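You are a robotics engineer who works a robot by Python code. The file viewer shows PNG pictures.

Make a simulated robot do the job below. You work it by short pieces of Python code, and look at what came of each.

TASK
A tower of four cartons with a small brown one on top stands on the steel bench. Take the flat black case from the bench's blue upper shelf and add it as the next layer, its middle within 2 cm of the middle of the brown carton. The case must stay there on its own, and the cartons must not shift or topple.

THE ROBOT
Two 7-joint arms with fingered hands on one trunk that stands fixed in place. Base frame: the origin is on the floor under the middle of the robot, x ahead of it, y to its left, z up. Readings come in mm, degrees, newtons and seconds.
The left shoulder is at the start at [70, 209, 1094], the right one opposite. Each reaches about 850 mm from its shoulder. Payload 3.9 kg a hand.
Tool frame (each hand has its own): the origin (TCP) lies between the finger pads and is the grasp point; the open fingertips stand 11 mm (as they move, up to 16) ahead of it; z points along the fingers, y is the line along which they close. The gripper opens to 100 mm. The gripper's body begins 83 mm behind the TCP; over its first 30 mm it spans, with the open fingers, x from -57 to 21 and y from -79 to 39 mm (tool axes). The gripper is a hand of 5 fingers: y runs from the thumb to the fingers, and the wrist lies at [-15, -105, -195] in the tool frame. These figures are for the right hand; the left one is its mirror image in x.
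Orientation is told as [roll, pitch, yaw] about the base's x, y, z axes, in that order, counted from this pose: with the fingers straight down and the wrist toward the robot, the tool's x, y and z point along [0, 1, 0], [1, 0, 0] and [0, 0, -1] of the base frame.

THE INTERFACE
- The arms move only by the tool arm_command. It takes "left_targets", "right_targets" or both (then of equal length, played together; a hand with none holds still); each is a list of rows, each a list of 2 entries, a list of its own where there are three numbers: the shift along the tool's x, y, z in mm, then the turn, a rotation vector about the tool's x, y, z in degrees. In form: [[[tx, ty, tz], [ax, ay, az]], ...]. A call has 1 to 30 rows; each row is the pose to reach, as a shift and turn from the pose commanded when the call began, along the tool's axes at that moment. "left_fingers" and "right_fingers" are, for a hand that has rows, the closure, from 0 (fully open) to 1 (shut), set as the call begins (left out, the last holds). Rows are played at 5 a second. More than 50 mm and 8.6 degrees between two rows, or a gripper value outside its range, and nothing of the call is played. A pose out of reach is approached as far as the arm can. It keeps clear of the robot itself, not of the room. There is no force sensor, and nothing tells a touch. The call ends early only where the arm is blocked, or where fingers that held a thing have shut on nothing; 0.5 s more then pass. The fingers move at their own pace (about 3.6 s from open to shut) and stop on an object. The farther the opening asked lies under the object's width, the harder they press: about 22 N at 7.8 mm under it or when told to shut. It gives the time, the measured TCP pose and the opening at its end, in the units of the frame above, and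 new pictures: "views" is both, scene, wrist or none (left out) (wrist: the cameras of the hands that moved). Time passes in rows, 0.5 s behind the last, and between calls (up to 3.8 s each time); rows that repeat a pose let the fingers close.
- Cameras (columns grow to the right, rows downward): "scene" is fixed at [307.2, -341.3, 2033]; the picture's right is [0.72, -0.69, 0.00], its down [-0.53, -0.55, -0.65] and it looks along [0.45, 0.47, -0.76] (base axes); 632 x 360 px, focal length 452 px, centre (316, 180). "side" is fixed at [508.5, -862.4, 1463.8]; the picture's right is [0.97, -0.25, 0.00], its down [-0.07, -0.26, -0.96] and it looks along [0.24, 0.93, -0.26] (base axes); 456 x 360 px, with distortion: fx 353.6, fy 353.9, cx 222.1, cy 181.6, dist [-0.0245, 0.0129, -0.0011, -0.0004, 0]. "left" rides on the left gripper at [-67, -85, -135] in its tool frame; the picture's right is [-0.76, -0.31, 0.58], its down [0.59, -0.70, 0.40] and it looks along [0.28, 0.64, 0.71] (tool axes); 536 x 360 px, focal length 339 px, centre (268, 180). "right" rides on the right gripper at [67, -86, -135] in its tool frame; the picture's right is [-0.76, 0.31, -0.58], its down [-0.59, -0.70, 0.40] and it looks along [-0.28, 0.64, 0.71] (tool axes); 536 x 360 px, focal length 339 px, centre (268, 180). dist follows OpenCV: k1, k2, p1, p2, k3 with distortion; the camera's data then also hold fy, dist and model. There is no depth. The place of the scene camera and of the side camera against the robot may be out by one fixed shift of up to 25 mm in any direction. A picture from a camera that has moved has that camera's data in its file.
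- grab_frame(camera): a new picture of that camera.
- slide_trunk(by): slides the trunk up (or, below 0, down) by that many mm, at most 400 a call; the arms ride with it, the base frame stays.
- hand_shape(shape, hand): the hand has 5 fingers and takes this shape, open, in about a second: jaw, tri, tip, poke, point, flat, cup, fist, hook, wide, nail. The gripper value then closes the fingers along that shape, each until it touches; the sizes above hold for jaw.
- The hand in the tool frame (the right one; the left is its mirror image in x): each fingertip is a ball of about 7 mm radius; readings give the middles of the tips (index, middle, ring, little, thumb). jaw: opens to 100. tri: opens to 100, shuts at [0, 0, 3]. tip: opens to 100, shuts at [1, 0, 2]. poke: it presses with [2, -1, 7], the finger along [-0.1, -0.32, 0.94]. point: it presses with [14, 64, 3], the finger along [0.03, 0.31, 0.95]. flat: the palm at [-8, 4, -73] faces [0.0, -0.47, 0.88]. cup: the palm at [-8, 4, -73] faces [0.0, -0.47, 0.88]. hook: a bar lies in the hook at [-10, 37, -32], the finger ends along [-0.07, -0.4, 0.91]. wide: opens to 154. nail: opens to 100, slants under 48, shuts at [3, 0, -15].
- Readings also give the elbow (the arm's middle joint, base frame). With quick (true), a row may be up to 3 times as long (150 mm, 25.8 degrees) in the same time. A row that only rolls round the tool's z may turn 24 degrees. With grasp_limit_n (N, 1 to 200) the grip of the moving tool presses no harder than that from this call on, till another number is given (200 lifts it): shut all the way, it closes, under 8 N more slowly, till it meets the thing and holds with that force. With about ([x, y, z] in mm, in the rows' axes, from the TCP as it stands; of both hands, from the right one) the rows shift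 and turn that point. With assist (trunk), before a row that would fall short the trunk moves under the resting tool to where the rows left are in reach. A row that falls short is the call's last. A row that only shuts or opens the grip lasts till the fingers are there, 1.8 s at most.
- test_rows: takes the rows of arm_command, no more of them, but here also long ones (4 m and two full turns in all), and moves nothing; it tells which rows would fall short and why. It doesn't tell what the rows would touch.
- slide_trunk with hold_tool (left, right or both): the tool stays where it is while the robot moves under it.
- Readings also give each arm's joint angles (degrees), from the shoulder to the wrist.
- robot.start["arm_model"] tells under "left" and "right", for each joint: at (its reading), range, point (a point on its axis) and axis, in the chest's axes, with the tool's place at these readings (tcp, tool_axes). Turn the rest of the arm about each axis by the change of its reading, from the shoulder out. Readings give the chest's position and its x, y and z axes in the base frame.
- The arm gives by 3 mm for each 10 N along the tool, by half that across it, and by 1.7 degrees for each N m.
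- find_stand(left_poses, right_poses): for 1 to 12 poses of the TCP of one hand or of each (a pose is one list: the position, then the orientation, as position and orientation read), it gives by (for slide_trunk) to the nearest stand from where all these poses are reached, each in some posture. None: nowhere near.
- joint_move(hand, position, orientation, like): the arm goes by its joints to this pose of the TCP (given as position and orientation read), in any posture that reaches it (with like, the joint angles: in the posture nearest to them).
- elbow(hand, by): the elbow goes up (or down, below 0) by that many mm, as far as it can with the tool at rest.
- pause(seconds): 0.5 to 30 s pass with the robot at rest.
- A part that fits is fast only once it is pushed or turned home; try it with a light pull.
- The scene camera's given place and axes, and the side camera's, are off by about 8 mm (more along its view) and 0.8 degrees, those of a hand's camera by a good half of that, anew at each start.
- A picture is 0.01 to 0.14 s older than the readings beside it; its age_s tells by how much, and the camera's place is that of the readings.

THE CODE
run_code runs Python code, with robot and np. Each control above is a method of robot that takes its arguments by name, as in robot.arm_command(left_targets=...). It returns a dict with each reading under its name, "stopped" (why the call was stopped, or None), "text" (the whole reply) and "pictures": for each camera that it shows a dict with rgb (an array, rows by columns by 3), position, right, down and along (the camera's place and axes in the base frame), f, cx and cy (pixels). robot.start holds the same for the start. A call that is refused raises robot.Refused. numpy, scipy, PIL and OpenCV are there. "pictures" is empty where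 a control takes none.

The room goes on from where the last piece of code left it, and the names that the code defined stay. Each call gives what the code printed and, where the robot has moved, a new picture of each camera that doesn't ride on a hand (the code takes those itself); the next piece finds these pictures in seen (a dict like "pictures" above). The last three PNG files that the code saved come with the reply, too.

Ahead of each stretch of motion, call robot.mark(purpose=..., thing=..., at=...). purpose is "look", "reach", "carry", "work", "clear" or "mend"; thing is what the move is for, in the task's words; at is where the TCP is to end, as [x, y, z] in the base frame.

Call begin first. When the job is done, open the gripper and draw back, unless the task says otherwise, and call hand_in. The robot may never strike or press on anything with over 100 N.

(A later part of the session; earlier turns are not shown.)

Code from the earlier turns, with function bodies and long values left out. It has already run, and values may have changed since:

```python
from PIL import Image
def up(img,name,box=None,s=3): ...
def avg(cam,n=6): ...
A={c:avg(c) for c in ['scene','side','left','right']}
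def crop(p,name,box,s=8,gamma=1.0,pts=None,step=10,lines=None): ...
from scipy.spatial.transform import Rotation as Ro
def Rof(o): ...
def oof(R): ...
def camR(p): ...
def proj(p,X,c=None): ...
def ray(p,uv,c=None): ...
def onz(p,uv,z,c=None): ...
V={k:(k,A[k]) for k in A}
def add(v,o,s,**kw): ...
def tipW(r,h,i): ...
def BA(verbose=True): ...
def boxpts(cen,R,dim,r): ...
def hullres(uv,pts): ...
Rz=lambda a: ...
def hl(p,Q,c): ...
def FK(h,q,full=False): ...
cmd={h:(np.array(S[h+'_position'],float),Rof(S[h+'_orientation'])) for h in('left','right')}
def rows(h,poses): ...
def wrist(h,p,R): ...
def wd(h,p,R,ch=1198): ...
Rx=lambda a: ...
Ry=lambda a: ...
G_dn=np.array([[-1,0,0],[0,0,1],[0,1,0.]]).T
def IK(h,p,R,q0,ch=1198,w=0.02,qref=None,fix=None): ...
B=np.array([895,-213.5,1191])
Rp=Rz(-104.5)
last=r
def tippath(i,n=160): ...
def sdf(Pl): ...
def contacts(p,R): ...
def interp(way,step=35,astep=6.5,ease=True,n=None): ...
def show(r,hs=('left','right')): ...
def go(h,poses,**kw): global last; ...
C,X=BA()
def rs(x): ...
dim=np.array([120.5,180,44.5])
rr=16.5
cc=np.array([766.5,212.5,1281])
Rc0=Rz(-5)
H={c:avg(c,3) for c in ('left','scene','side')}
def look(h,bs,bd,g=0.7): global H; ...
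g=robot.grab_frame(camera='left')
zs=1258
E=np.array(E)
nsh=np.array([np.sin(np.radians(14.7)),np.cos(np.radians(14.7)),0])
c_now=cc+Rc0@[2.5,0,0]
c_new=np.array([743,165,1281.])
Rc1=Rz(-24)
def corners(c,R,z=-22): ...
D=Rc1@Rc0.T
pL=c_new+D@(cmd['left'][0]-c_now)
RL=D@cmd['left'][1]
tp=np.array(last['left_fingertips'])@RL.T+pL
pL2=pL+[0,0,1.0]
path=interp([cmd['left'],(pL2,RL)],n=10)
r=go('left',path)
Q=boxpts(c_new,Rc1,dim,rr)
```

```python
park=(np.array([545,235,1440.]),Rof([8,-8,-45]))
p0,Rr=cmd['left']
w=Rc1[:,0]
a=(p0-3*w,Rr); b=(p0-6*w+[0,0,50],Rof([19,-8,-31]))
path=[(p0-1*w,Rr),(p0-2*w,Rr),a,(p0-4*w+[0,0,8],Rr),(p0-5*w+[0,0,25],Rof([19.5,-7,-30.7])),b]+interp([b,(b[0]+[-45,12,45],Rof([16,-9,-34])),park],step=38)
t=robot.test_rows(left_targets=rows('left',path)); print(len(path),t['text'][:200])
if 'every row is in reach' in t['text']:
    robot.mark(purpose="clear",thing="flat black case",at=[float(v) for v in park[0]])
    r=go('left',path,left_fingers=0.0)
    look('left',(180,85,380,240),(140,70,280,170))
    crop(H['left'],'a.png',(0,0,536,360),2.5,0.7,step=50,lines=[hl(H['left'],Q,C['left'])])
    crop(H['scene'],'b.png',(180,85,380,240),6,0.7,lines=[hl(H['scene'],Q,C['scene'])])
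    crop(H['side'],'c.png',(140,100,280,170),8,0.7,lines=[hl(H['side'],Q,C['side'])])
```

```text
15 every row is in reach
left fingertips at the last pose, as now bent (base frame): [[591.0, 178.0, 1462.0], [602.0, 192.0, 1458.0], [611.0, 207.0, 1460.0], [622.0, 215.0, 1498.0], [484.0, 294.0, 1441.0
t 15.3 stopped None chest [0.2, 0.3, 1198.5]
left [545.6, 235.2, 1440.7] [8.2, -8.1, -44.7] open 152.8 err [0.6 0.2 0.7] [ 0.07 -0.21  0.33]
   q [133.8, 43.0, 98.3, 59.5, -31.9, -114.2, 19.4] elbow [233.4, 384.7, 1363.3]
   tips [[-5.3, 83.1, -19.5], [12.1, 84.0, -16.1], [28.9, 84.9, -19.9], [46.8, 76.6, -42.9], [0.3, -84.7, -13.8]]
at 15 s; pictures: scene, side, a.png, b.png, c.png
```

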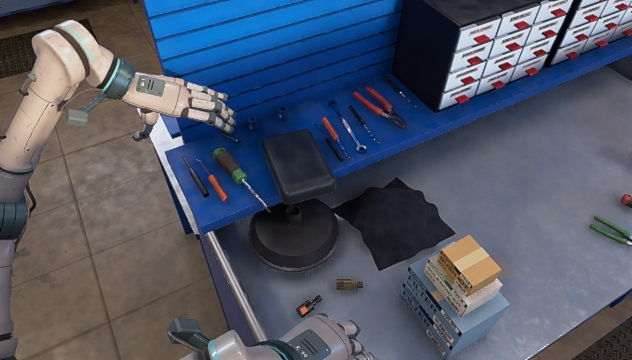

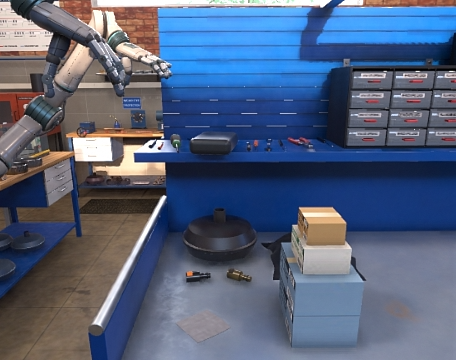

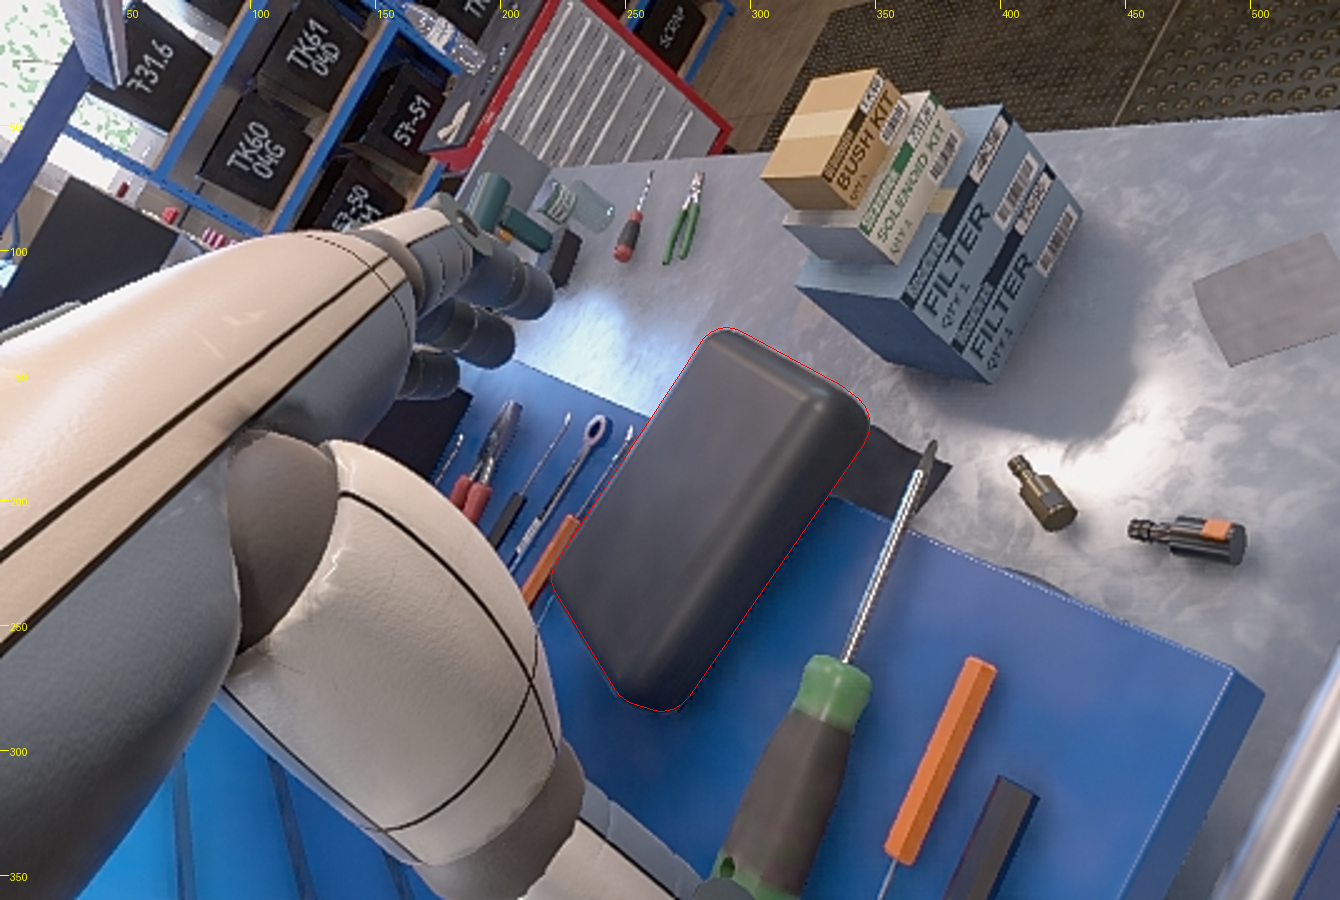

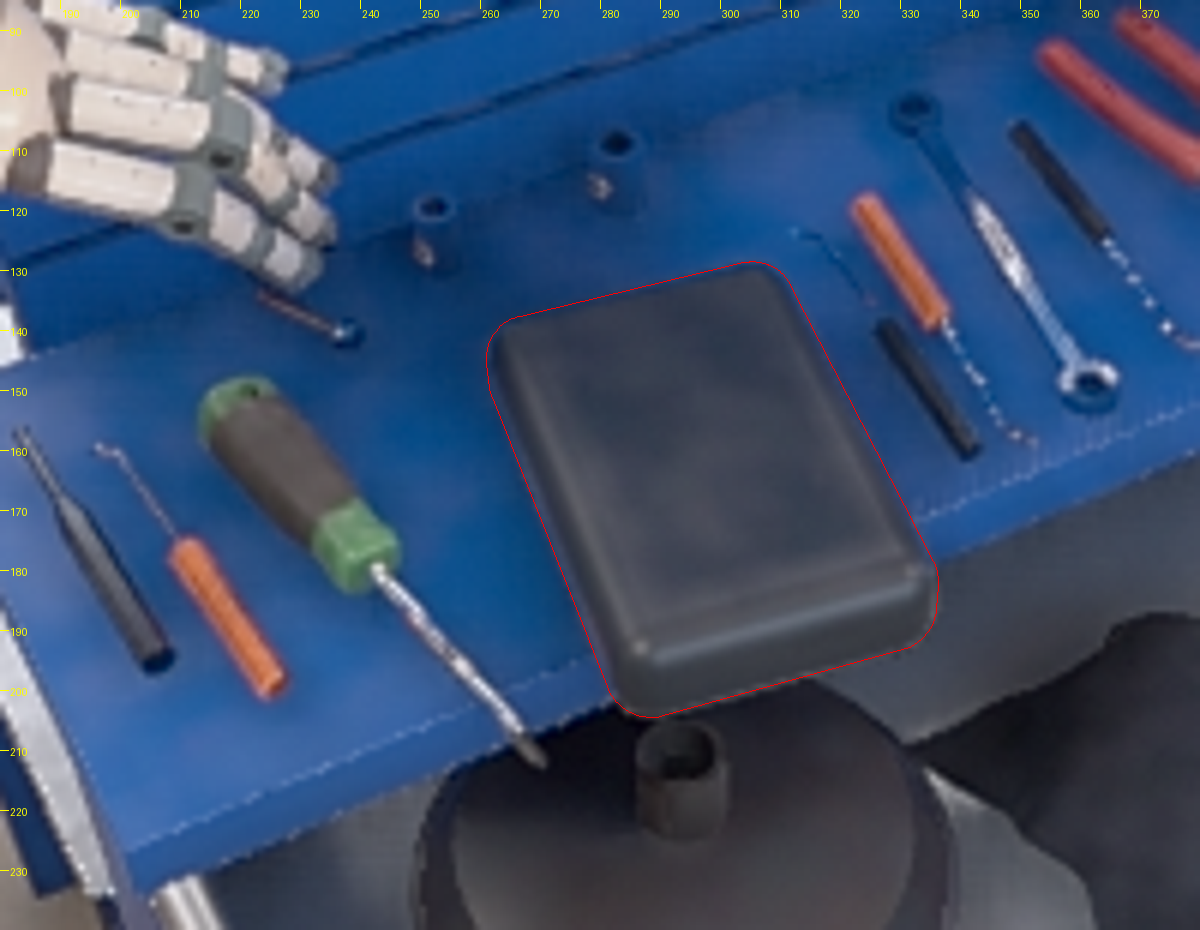

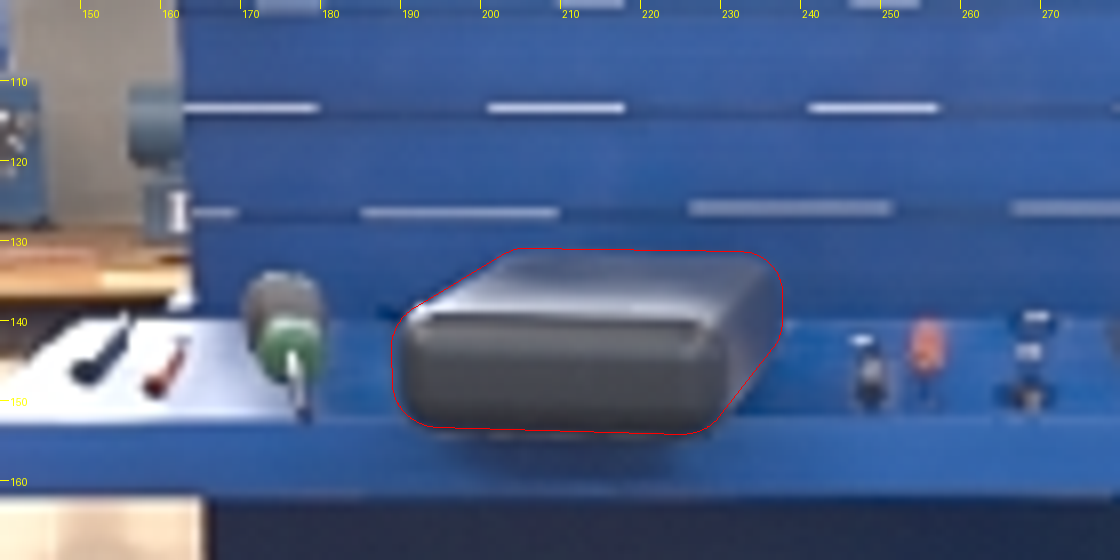

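```python
c1=np.array([743.5,164.5,1280.5])
Gt=Rx(5)@G_dn   # fingers lean 5 deg upward in the case frame
RR=Rc1@Gt
print(RR.round(2),oof(RR))
pre=c1+Rc1@[0,-170,8]
q0=np.array(last['right_joint angles'])
for q3 in (45,60):
    q,e=IK('right',pre,RR,np.array([120,50,q3,100,-80,55,-30.]),w=0.002,fix=(2,q3)); print(q.round(0),e)
    qg,e=IK('right',c1+Rc1@[0,-70,0],RR,q); print(' grasp',qg.round(0),e,FK('right',qg,True)[2][3]+[0,0,1198])
    for t in np.linspace(0,1,9):
        T,R,pp=FK('right',q0+(q-q0)*t,True); print('  ',(T+[0,0,1198]).round(0),(pp[5]+[0,0,1198]).round(0),R[:,2].round(2))
qlike=q
```

```text
[[-0.91 -0.04  0.41]
 [ 0.41 -0.08  0.91]
 [ 0.    1.    0.09]] [ 180.  -85. -114.]
[ 113.   24.   45.   70. -108.   86.    8.] 0.00022637865574220897
 grasp [ 103.    5.   48.   45. -103.   81.   15.] 0.014017237154963258 [ 356.36386988 -213.09131955 1241.63262132]
   [ 433. -203. 1437.] [ 328. -218. 1632.] [ 0.  0. -1.]
   [ 514. -158. 1420.] [ 389. -211. 1596.] [ 0.11  0.19 -0.98]
   [ 595. -123. 1409.] [ 446. -204. 1551.] [ 0.26  0.32 -0.91]
   [ 665.  -95. 1399.] [ 495. -198. 1499.] [ 0.42  0.43 -0.8 ]
   [ 715.  -69. 1389.] [ 537. -191. 1440.] [ 0.55  0.51 -0.66]
   [ 740.  -42. 1374.] [ 570. -185. 1376.] [ 0.63  0.61 -0.48]
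   [ 738.  -16. 1353.] [ 594. -178. 1309.] [ 0.63  0.72 -0.29]
   [ 714.    3. 1323.] [ 608. -172. 1238.] [ 0.55  0.83 -0.1 ]
   [ 674.    9. 1289.] [ 613. -166. 1167.] [0.41 0.91 0.09]
[ 105.   30.   60.   70. -117.   77.   12.] 0.00025409191888913684
 grasp [  98.    9.   62.   45. -114.   75.   17.] 0.014300470338333182 [ 358.11297662 -226.25910099 1222.68395953]
   [ 433. -203. 1437.] [ 328. -218. 1632.] [ 0.  0. -1.]
   [ 514. -160. 1422.] [ 388. -212. 1597.] [ 0.11  0.18 -0.98]
   [ 593. -126. 1411.] [ 443. -206. 1554.] [ 0.26  0.32 -0.91]
   [ 661.  -97. 1402.] [ 492. -200. 1503.] [ 0.42  0.42 -0.8 ]
   [ 711.  -69. 1392.] [ 534. -194. 1445.] [ 0.54  0.52 -0.66]
   [ 736.  -42. 1377.] [ 568. -187. 1381.] [ 0.62  0.62 -0.49]
   [ 737.  -16. 1355.] [ 593. -180. 1312.] [ 0.62  0.73 -0.3 ]
   [ 714.    3. 1325.] [ 608. -173. 1240.] [ 0.54  0.83 -0.11]
   [ 674.    9. 1289.] [ 613. -166. 1167.] [0.41 0.91 0.09]
at 15 s; pictures: none, as the robot has not moved
```

```python
pre=c1+Rc1@[0,-175,4]
robot.mark(purpose="reach",thing="flat black case",at=[float(v) for v in c1+Rc1@[0,-70,0]])
r=robot.hand_shape(shape='tri',hand='right')
r=robot.joint_move(hand='right',position=[float(v) for v in pre],orientation=[float(v) for v in oof(RR)],like=[float(v) for v in qlike])
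cmd['right']=(pre,RR); last=r; show(r)
look('right',(200,140,420,330),(130,100,290,260))
Q=boxpts(c1,Rc1,dim,rr)
crop(H['right'],'a.png',(0,0,536,360),2.5,0.7,step=50,lines=[hl(H['right'],Q,C['right'])],pts=proj(H['right'],[tipW(r,'right',i) for i in range(5)],C['right']))
```

```text
Traceback (most recent call last):
  File "code24", line 5, in <module>
    r=robot.joint_move(hand='right',position=[float(v) for v in pre],orientation=[float(v) for v in oof(RR)],like=[float(v) for v in qlike])
Refused: it found no way there; nothing moved
at 16 s; pictures: scene, side
```

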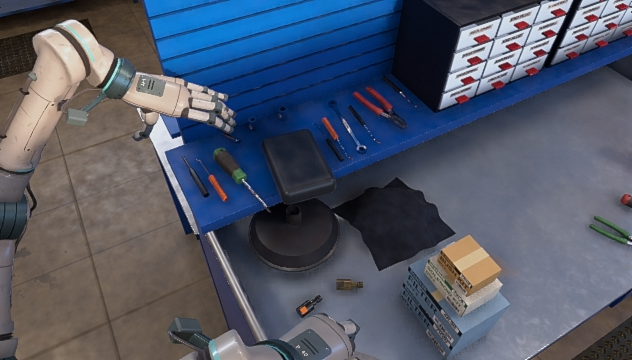

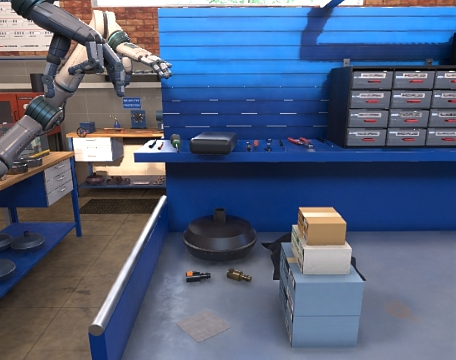

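```python
last=r; show(r,('right',))
q0=np.array(last['right_joint angles'])
L=[]
for t in np.linspace(0,1,29)[1:]:
    T,R=FK('right',q0+(qlike-q0)*t); L.append((T+[0,0,1198.6],Ro.from_matrix(R).as_matrix()))
print(robot.test_rows(right_targets=rows('right',L))['text'])
print(robot.test_rows(right_targets=rows('right',[(pre,RR)]))['text'])
print(robot.find_stand(right_poses=[[float(v) for v in np.r_[pre,oof(RR)]]])['text'])
print(robot.find_stand(right_poses=[[float(v) for v in np.r_[c1+Rc1@[0,-70,0],oof(RR)]]])['text'])
print(robot.find_stand(right_poses=[[float(v) for v in np.r_[B+Rp@[0,-70,0],oof(Rp@Gt)]]])['text'])
```

```text
t 16.2 stopped None chest [0.5, 0.3, 1198.6]
right [433.0, -203.6, 1437.4] [0.1, 0.0, 0.0] open 100.0 err [ 0.4 -1.4 -1.8] [0. 0. 0.]
   q [169.7, 43.1, 60.9, 84.3, -21.1, -117.6, 74.3] elbow [124.9, -385.4, 1422.3]
   tips [[9.0, 55.3, -0.2], [-8.3, 56.7, 3.7], [-25.4, -16.2, -37.9], [-35.9, -12.2, -39.9], [0.3, -57.7, 2.9]]
every row is in reach
right fingertips at the last pose, as now bent (base frame): [[664.0, 7.0, 1342.0], [682.0, 4.0, 1345.0], [683.0, -35.0, 1268.0], [692.0, -42.0, 1272.0], [678.0, 15.0, 1230.0]]
every row is in reach
right fingertips at the last pose, as now bent (base frame): [[662.0, 3.0, 1338.0], [680.0, -1.0, 1340.0], [681.0, -40.0, 1264.0], [690.0, -46.0, 1268.0], [676.0, 11.0, 1225.0]]
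by: 0.0
by: None
by: -100.0
at 16 s; pictures: scene, side
```

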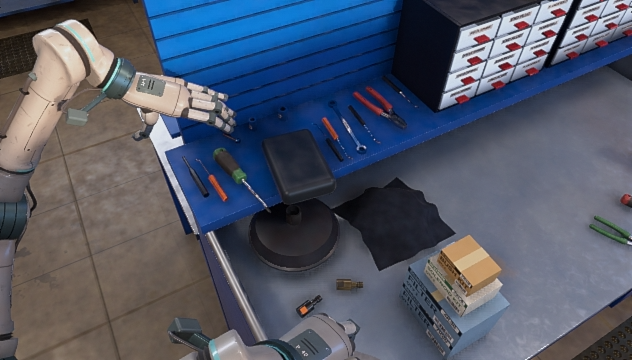

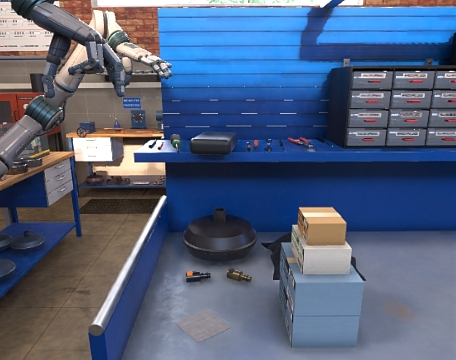

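```python
B=np.mean([X[n] for n in('bNW','bNE','bSE','bSW')],0)+[0,0,22.2]; print(B)
gr=c1+Rc1@[0,-68,0]; RP=Rp@Gt; pl=B+Rp@[0,-70,0]
rest=[(pre,RR),(gr,RR),(gr+[0,0,30],RR),(gr+Rc1@[0,-140,30],RR),(pl+[0,0,50],RP),(pl,RP),(pl+Rp@[0,-120,0],RP)]
print([round(wd('right',*w)) for w in rest])
L=[]
for t in np.linspace(0,1,21)[1:-1]:
    T,R=FK('right',q0+(qlike-q0)*t); L.append((T+[0,0,1198.6],Ro.from_matrix(R).as_matrix()))
print(robot.test_rows(right_targets=rows('right',L+rest))['text'])
print(robot.test_rows(right_targets=rows('right',rest))['text'])
# own estimate of the posture along both ways
for nm,W in (('fk',interp([cmd['right']]+L+[rest[0]],n=40,ease=False)),('direct',interp([cmd['right'],rest[0]],n=40,ease=False))):
    q=q0.copy()
    for i,(p,R) in enumerate(W):
        q,e=IK('right',p,R,q,ch=1198.6,w=0.1)
        if i%3==0: print(nm,i,q.round(0),round(e,1))
```

```text
[ 893.63201963 -212.93188889 1192.93359671]
[543, 601, 600, 527, 580, 588, 480]
every row is in reach
right fingertips at the last pose, as now bent (base frame): [[708.0, -157.0, 1247.0], [707.0, -175.0, 1249.0], [668.0, -182.0, 1172.0], [663.0, -192.0, 1176.0], [718.0, -169.0, 1134.0]]
every row is in reach
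right fingertips at the last pose, as now bent (base frame): [[708.0, -157.0, 1247.0], [707.0, -175.0, 1249.0], [668.0, -182.0, 1172.0], [663.0, -192.0, 1176.0], [718.0, -169.0, 1134.0]]
fk 0 [ 168.   43.   62.   84.  -23. -114.   73.] 0.0
fk 3 [ 162.   43.   64.   83.  -31. -102.   70.] 0.0
fk 6 [156.  42.  66.  82. -38. -90.  67.] 0.0
fk 9 [151.  42.  67.  81. -46. -76.  63.] 0.0
fk 12 [145.  41.  68.  80. -55. -62.  58.] 0.0
fk 15 [139.  40.  69.  79. -64. -46.  53.] 0.0
fk 18 [134.  39.  69.  78. -73. -31.  49.] 0.0
fk 21 [129.  38.  69.  77. -81. -17.  45.] 0.1
fk 24 [123.  37.  70.  76. -92.  -2.  43.] 0.6
fk 27 [114.  37.  77.  75. -96.   8.  32.] 0.0
fk 30 [ 110.   36.   77.   74. -105.   23.   29.] 0.0
fk 33 [ 105.   35.   77.   73. -112.   38.   25.] 0.0
fk 36 [  99.   34.   77.   72. -120.   52.   21.] 0.0
fk 39 [  94.   34.   78.   71. -128.   67.   17.] 0.0
direct 0 [ 169.   45.   62.   86.  -24. -114.   73.] 0.0
direct 3 [ 166.   50.   65.   93.  -33. -102.   69.] 0.0
direct 6 [163.  55.  67.  99. -42. -89.  66.] 0.0
direct 9 [160.  59.  69. 105. -51. -77.  63.] 0.0
direct 12 [156.  63.  69. 110. -61. -63.  60.] 0.0
direct 15 [151.  66.  69. 113. -71. -50.  57.] 0.0
direct 18 [146.  67.  68. 116. -83. -35.  56.] 0.1
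direct 21 [139.  67.  68. 116. -99. -20.  60.] 0.2
direct 24 [ 120.   67.   81.  115. -126.  -11.   73.] 0.5
direct 27 [  90.   63.  108.  111. -147.   -6.   78.] 0.3
direct 30 [  71.   54.  124.  105. -156.    3.   70.] 0.1
direct 33 [  64.   45.  129.   97. -162.   15.   60.] 0.1
direct 36 [  63.   38.  128.   86. -164.   31.   49.] 0.1
direct 39 [  68.   30.  121.   71. -164.   49.   39.] 0.1
at 16 s; pictures: scene, side
```

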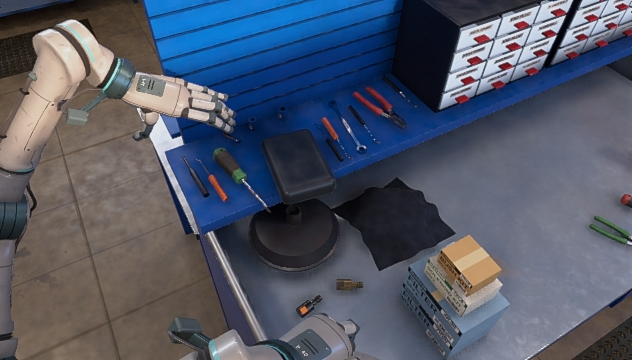

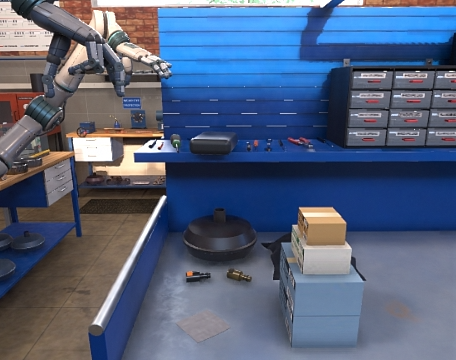

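```python
qe,e=IK('right',pre,RR,qlike,ch=1198.6)
L=[]; n=20
for k in range(1,n):
    t=k/n; t=0.5*t+0.5*(3*t*t-2*t**3)
    T,R=FK('right',q0+(qe-q0)*t); L.append((T+[0,0,1198.6],Ro.from_matrix(R).as_matrix()))
L.append((pre,RR))
t=robot.test_rows(right_targets=rows('right',L+rest[1:])); print(t['text'][:100])
if 'every row is in reach' in t['text']:
    robot.mark(purpose="reach",thing="flat black case",at=[float(v) for v in gr])
    r=go('right',L)
    look('right',(200,160,420,360),(130,100,290,260))
    Q=boxpts(c1,Rc1,dim,rr)
    crop(H['right'],'a.png',(0,0,536,360),2.5,0.7,step=50,lines=[hl(H['right'],Q,C['right'])],pts=proj(H['right'],[tipW(r,'right',i) for i in range(5)],C['right']))
```

```text
every row is in reach
right fingertips at the last pose, as now bent (base frame): [[708.0, -157.0, 
t 20.7 stopped None chest [0.4, -0.4, 1194.7]
right [672.9, 5.4, 1283.7] [-178.1, -85.1, -115.9] open 100.0 err [ 0.6  0.8 -0.8] [-0.16 -0.11 -0.01]
   q [90.6, 34.2, 83.3, 71.0, -131.4, 64.3, 19.1] elbow [323.6, -343.9, 1196.0]
   tips [[9.0, 55.3, -0.2], [-8.3, 56.7, 3.7], [-23.7, -16.5, -40.2], [-32.8, -15.2, -49.3], [0.3, -57.7, 2.9]]
at 21 s; pictures: scene, side, b.png, c.png, a.png
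```

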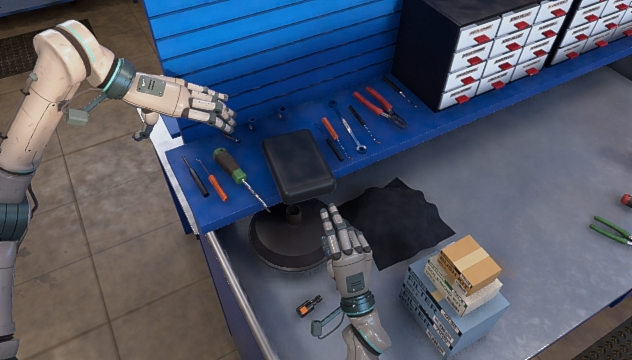

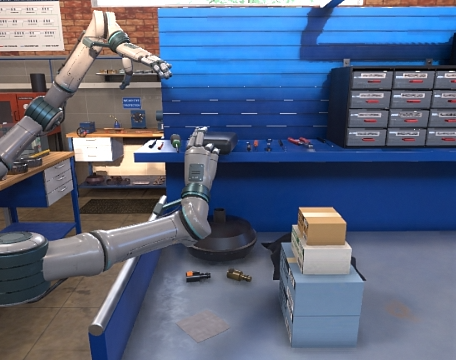

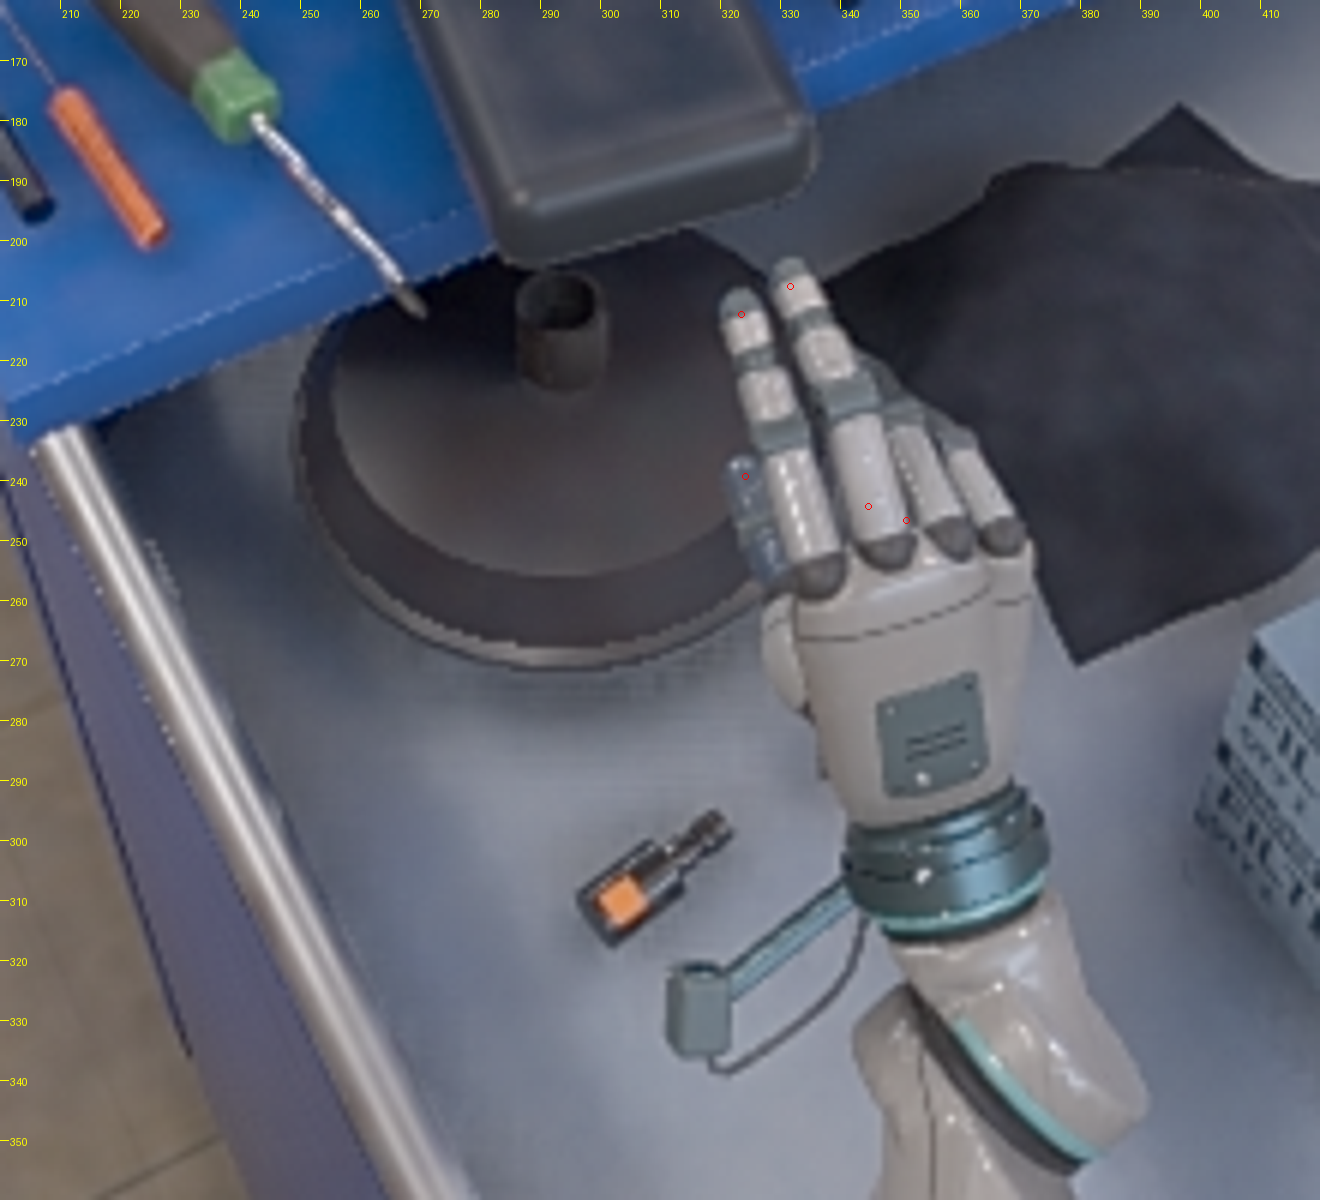

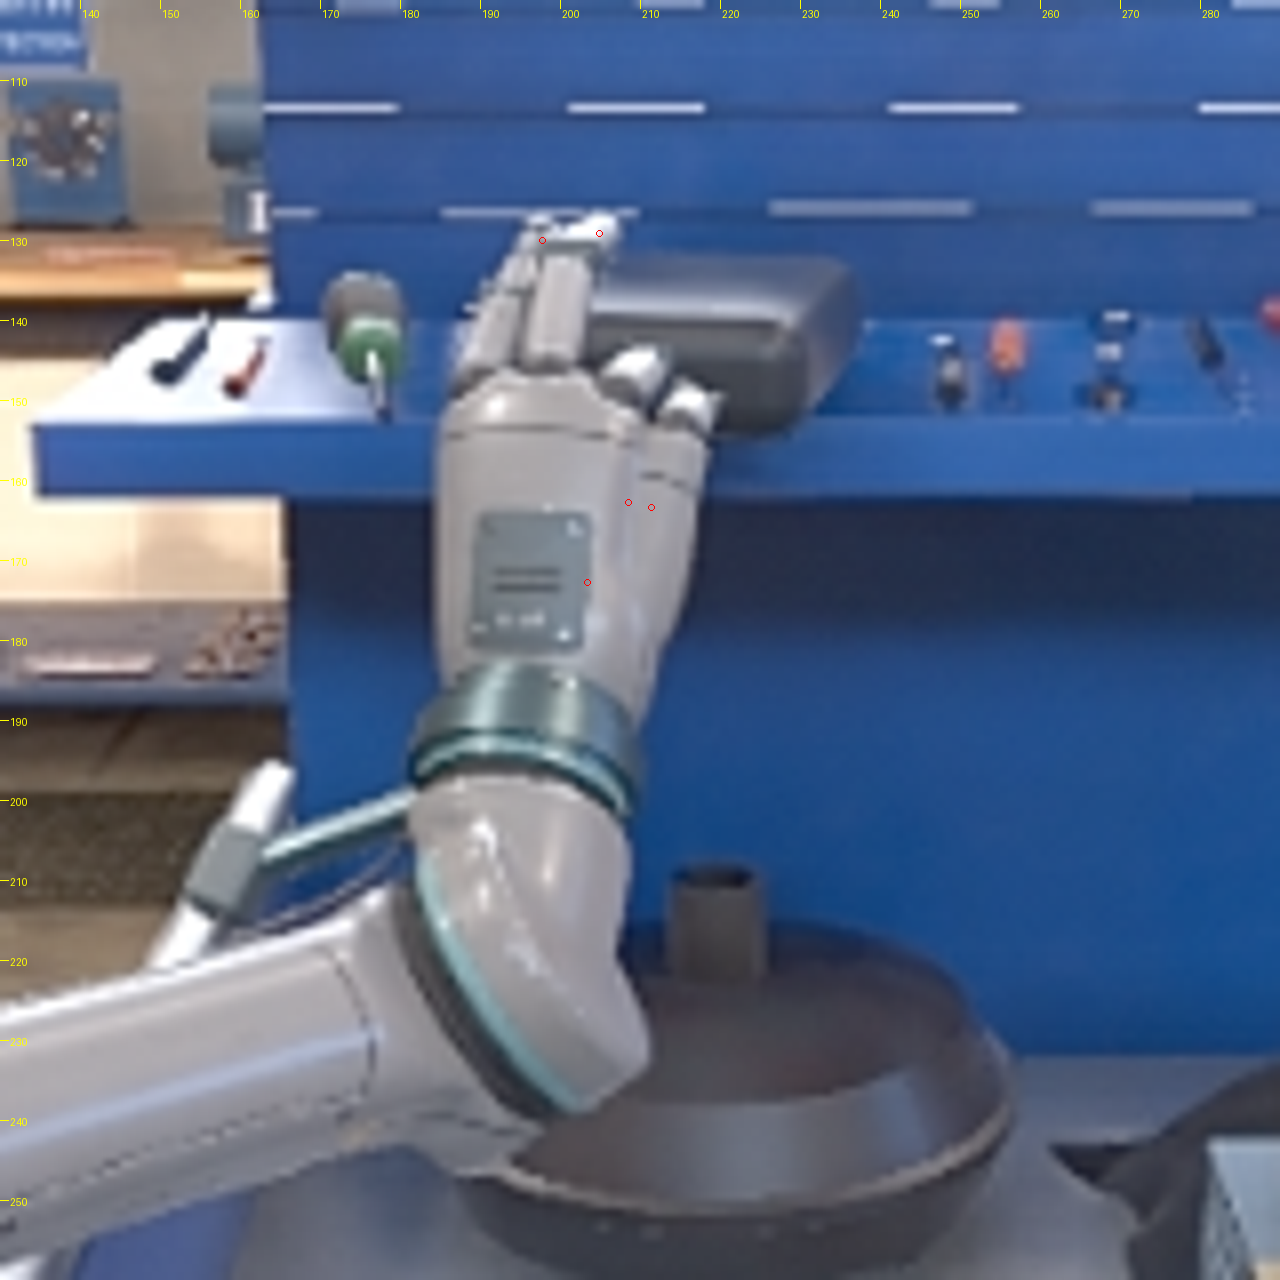

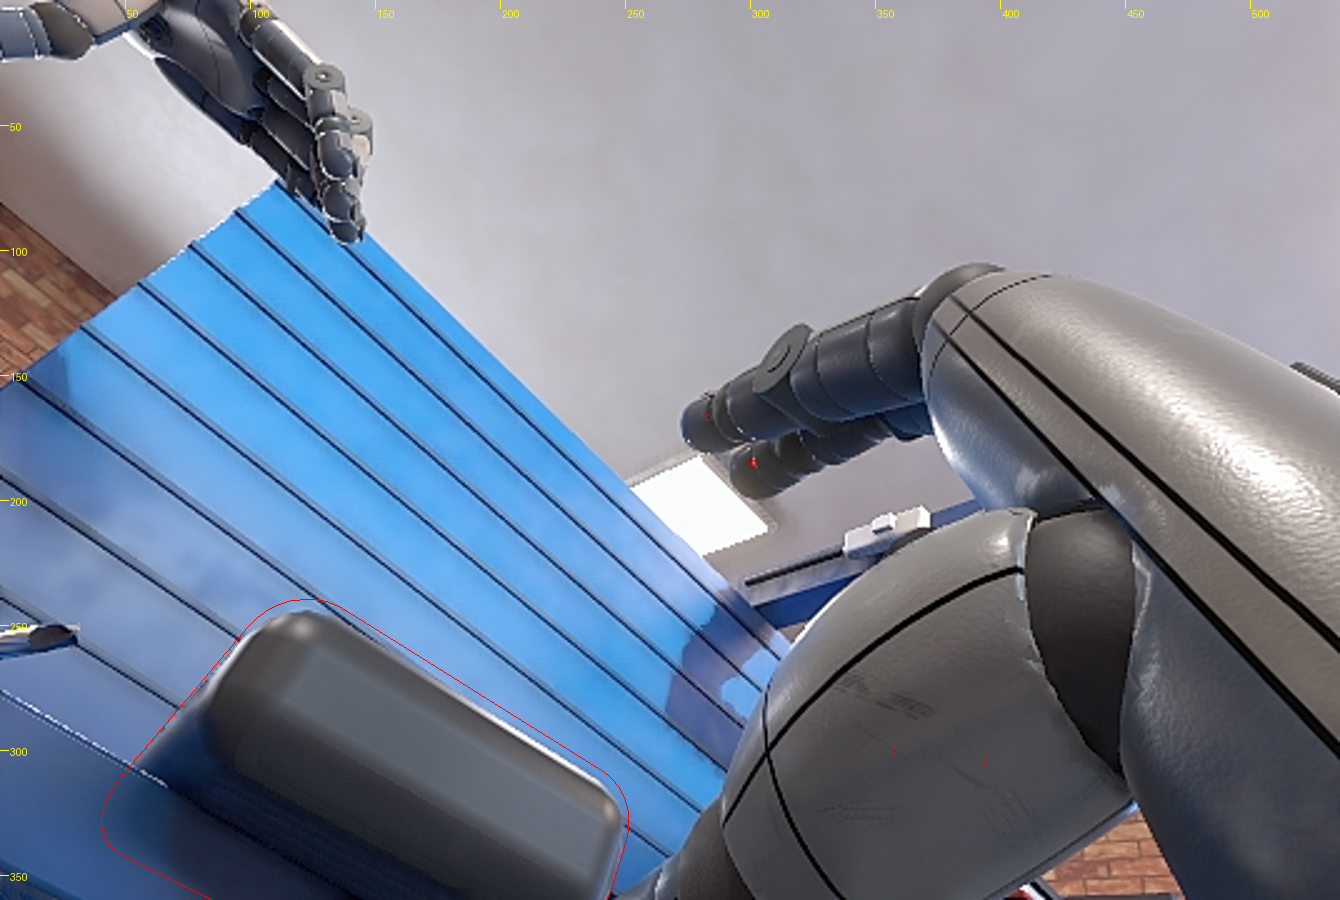

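```python
def toolpose(r,h): return np.array(r[h+'_position']),Rof(r[h+'_orientation'])
pT,RT=toolpose(last,'right')
crop(H['scene'],'a.png',(310,195,380,265),14,0.7,step=5,lines=[proj(H['scene'],np.array([[-20,5,z],[-40,5,z]])@RT.T+pT,C['scene']) for z in (-10,-20,-30)])
crop(H['left'],'b.png',(0,0,536,360),2.5,0.7,step=50,pts=proj(H['left'],[tipW(last,'right',i) for i in range(5)],C['left']))
uv=proj(H['left'],pT,C['left'])[0].astype(int)
crop(H['left'],'c.png',(uv[0]-60,max(uv[1]-60,0),uv[0]+60,uv[1]+50),9,0.7,lines=[proj(H['left'],np.array([[-27,22,z],[-27,-22,z]])@RT.T+pT,C['left']) for z in (-10,-20,-30)],pts=proj(H['left'],[tipW(last,'right',i) for i in range(5)],C['left']))
```

```text
at 21 s; pictures: a.png, b.png, c.png
```

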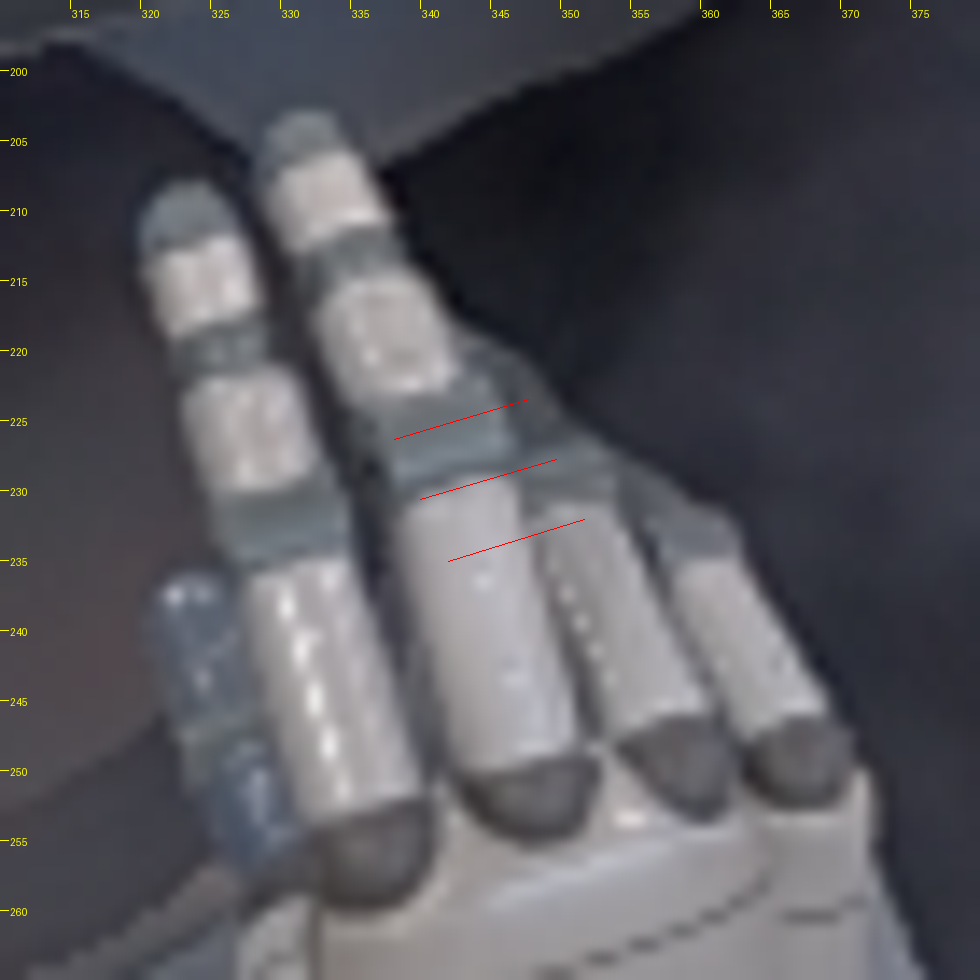

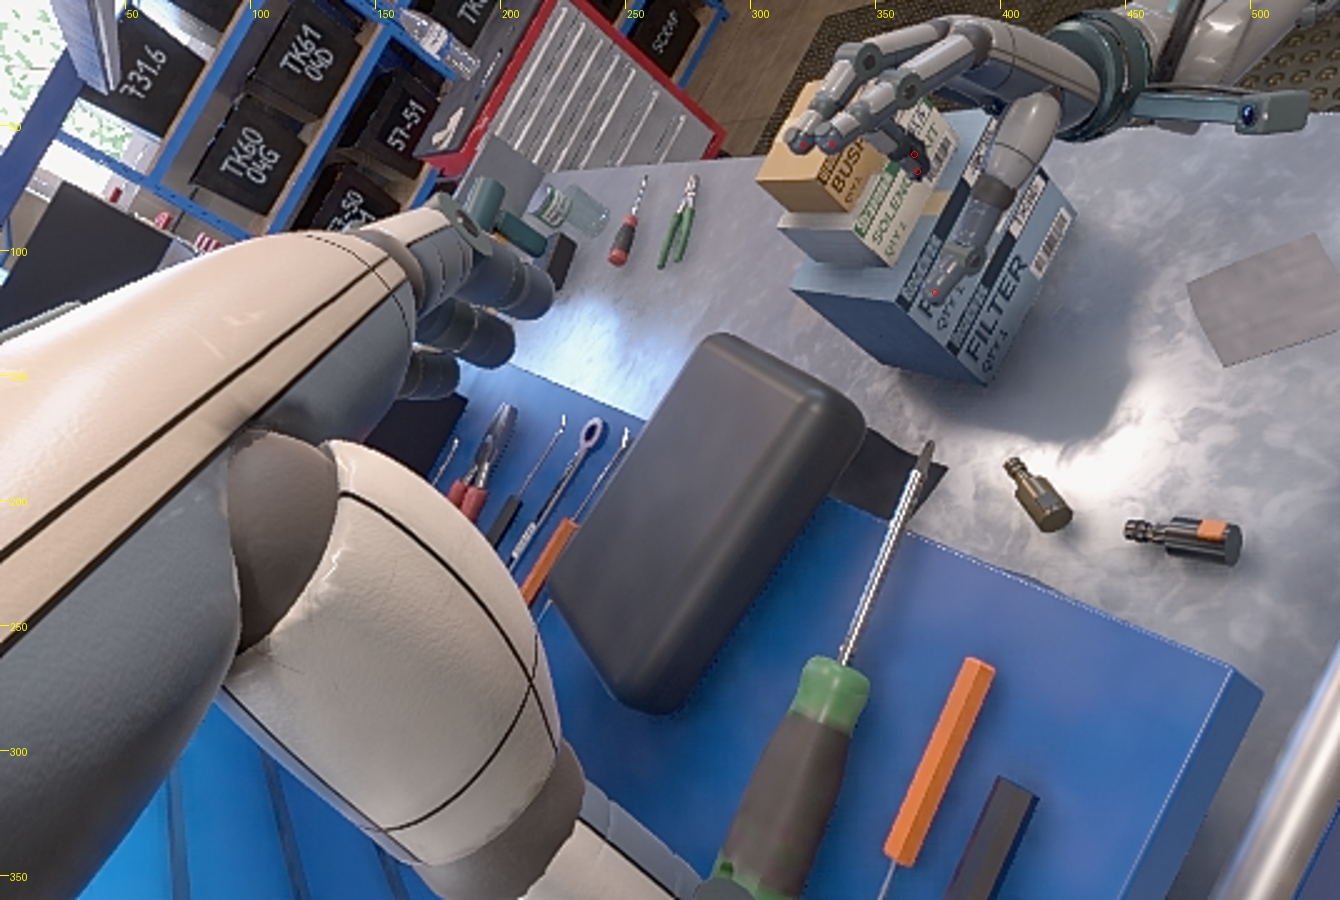

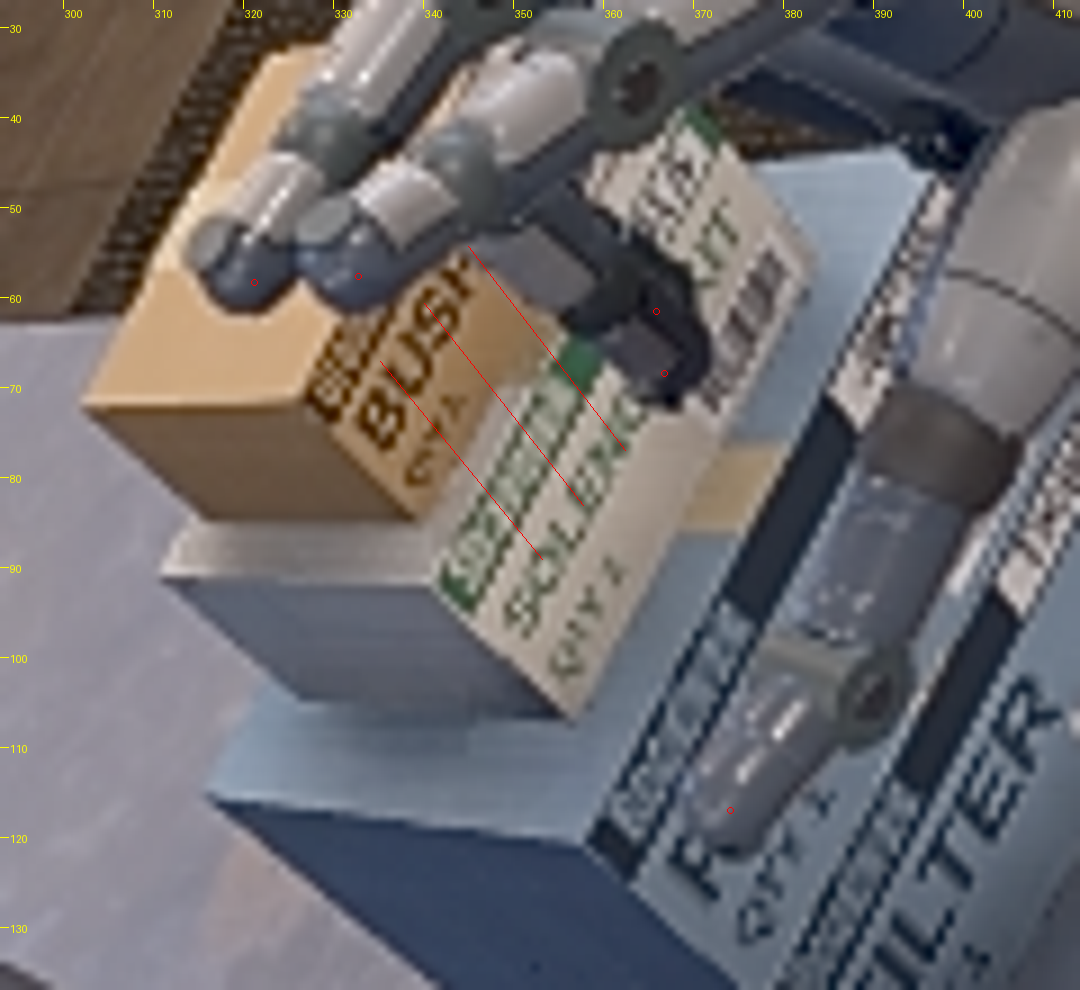

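```python
gr=c1+Rc1@[-0.5,-68.5,-0.5]
robot.mark(purpose="reach",thing="flat black case",at=[float(v) for v in gr])
r=go('right',interp([cmd['right'],(gr,RR)],n=8),right_fingers=0.22)
def look2(bs,bd,bl,Q=None):
    global H
    H={c:avg(c,3) for c in ('left','right','scene','side')}
    tips=[tipW(last,'right',i) for i in (0,1,4)]
    ims=[]
    for c,b in (('scene',bs),('side',bd),('left',bl),('right',(0,0,536,360))):
        s=min(800/(b[2]-b[0]),700/(b[3]-b[1]))
        crop(H[c],'/tmp/_%s.bmp'%c,b,s,0.7,step=50 if c=='right' else 20,pts=proj(H[c],tips,C[c]),lines=None if Q is None else [hl(H[c],Q,C[c])])
        ims.append(Image.open('/tmp/_%s.bmp'%c)); print(c,b,round(s,3))
    for nm,pair in (('a.png',ims[:2]),('b.png',ims[2:])):
        W=Image.new('RGB',(1600,max(i.height for i in pair))); W.paste(pair[0],(0,0)); W.paste(pair[1],(800,0)); W.save(nm)
look2((230,115,390,255),(160,115,260,200),(260,90,420,230),Q)
```

```text
t 22.8 stopped None chest [0.2, -0.2, 1194.8]
right [715.0, 101.0, 1279.1] [-178.4, -84.8, -115.7] open 77.8 err [-0.2 -1.1 -0.9] [ 0.12 -0.21 -0.11]
   q [90.2, 10.7, 80.4, 44.6, -130.0, 67.0, 21.4] elbow [356.6, -235.5, 1194.4]
   tips [[8.5, 46.0, 2.9], [-9.1, 45.9, 4.3], [-24.2, -17.6, -40.5], [-32.8, -15.2, -49.3], [-0.3, -47.0, 2.9]]
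scene (230, 115, 390, 255) 5.0
side (160, 115, 260, 200) 8.0
left (260, 90, 420, 230) 5.0
right (0, 0, 536, 360) 1.493
at 23 s; pictures: scene, side, a.png, b.png
```

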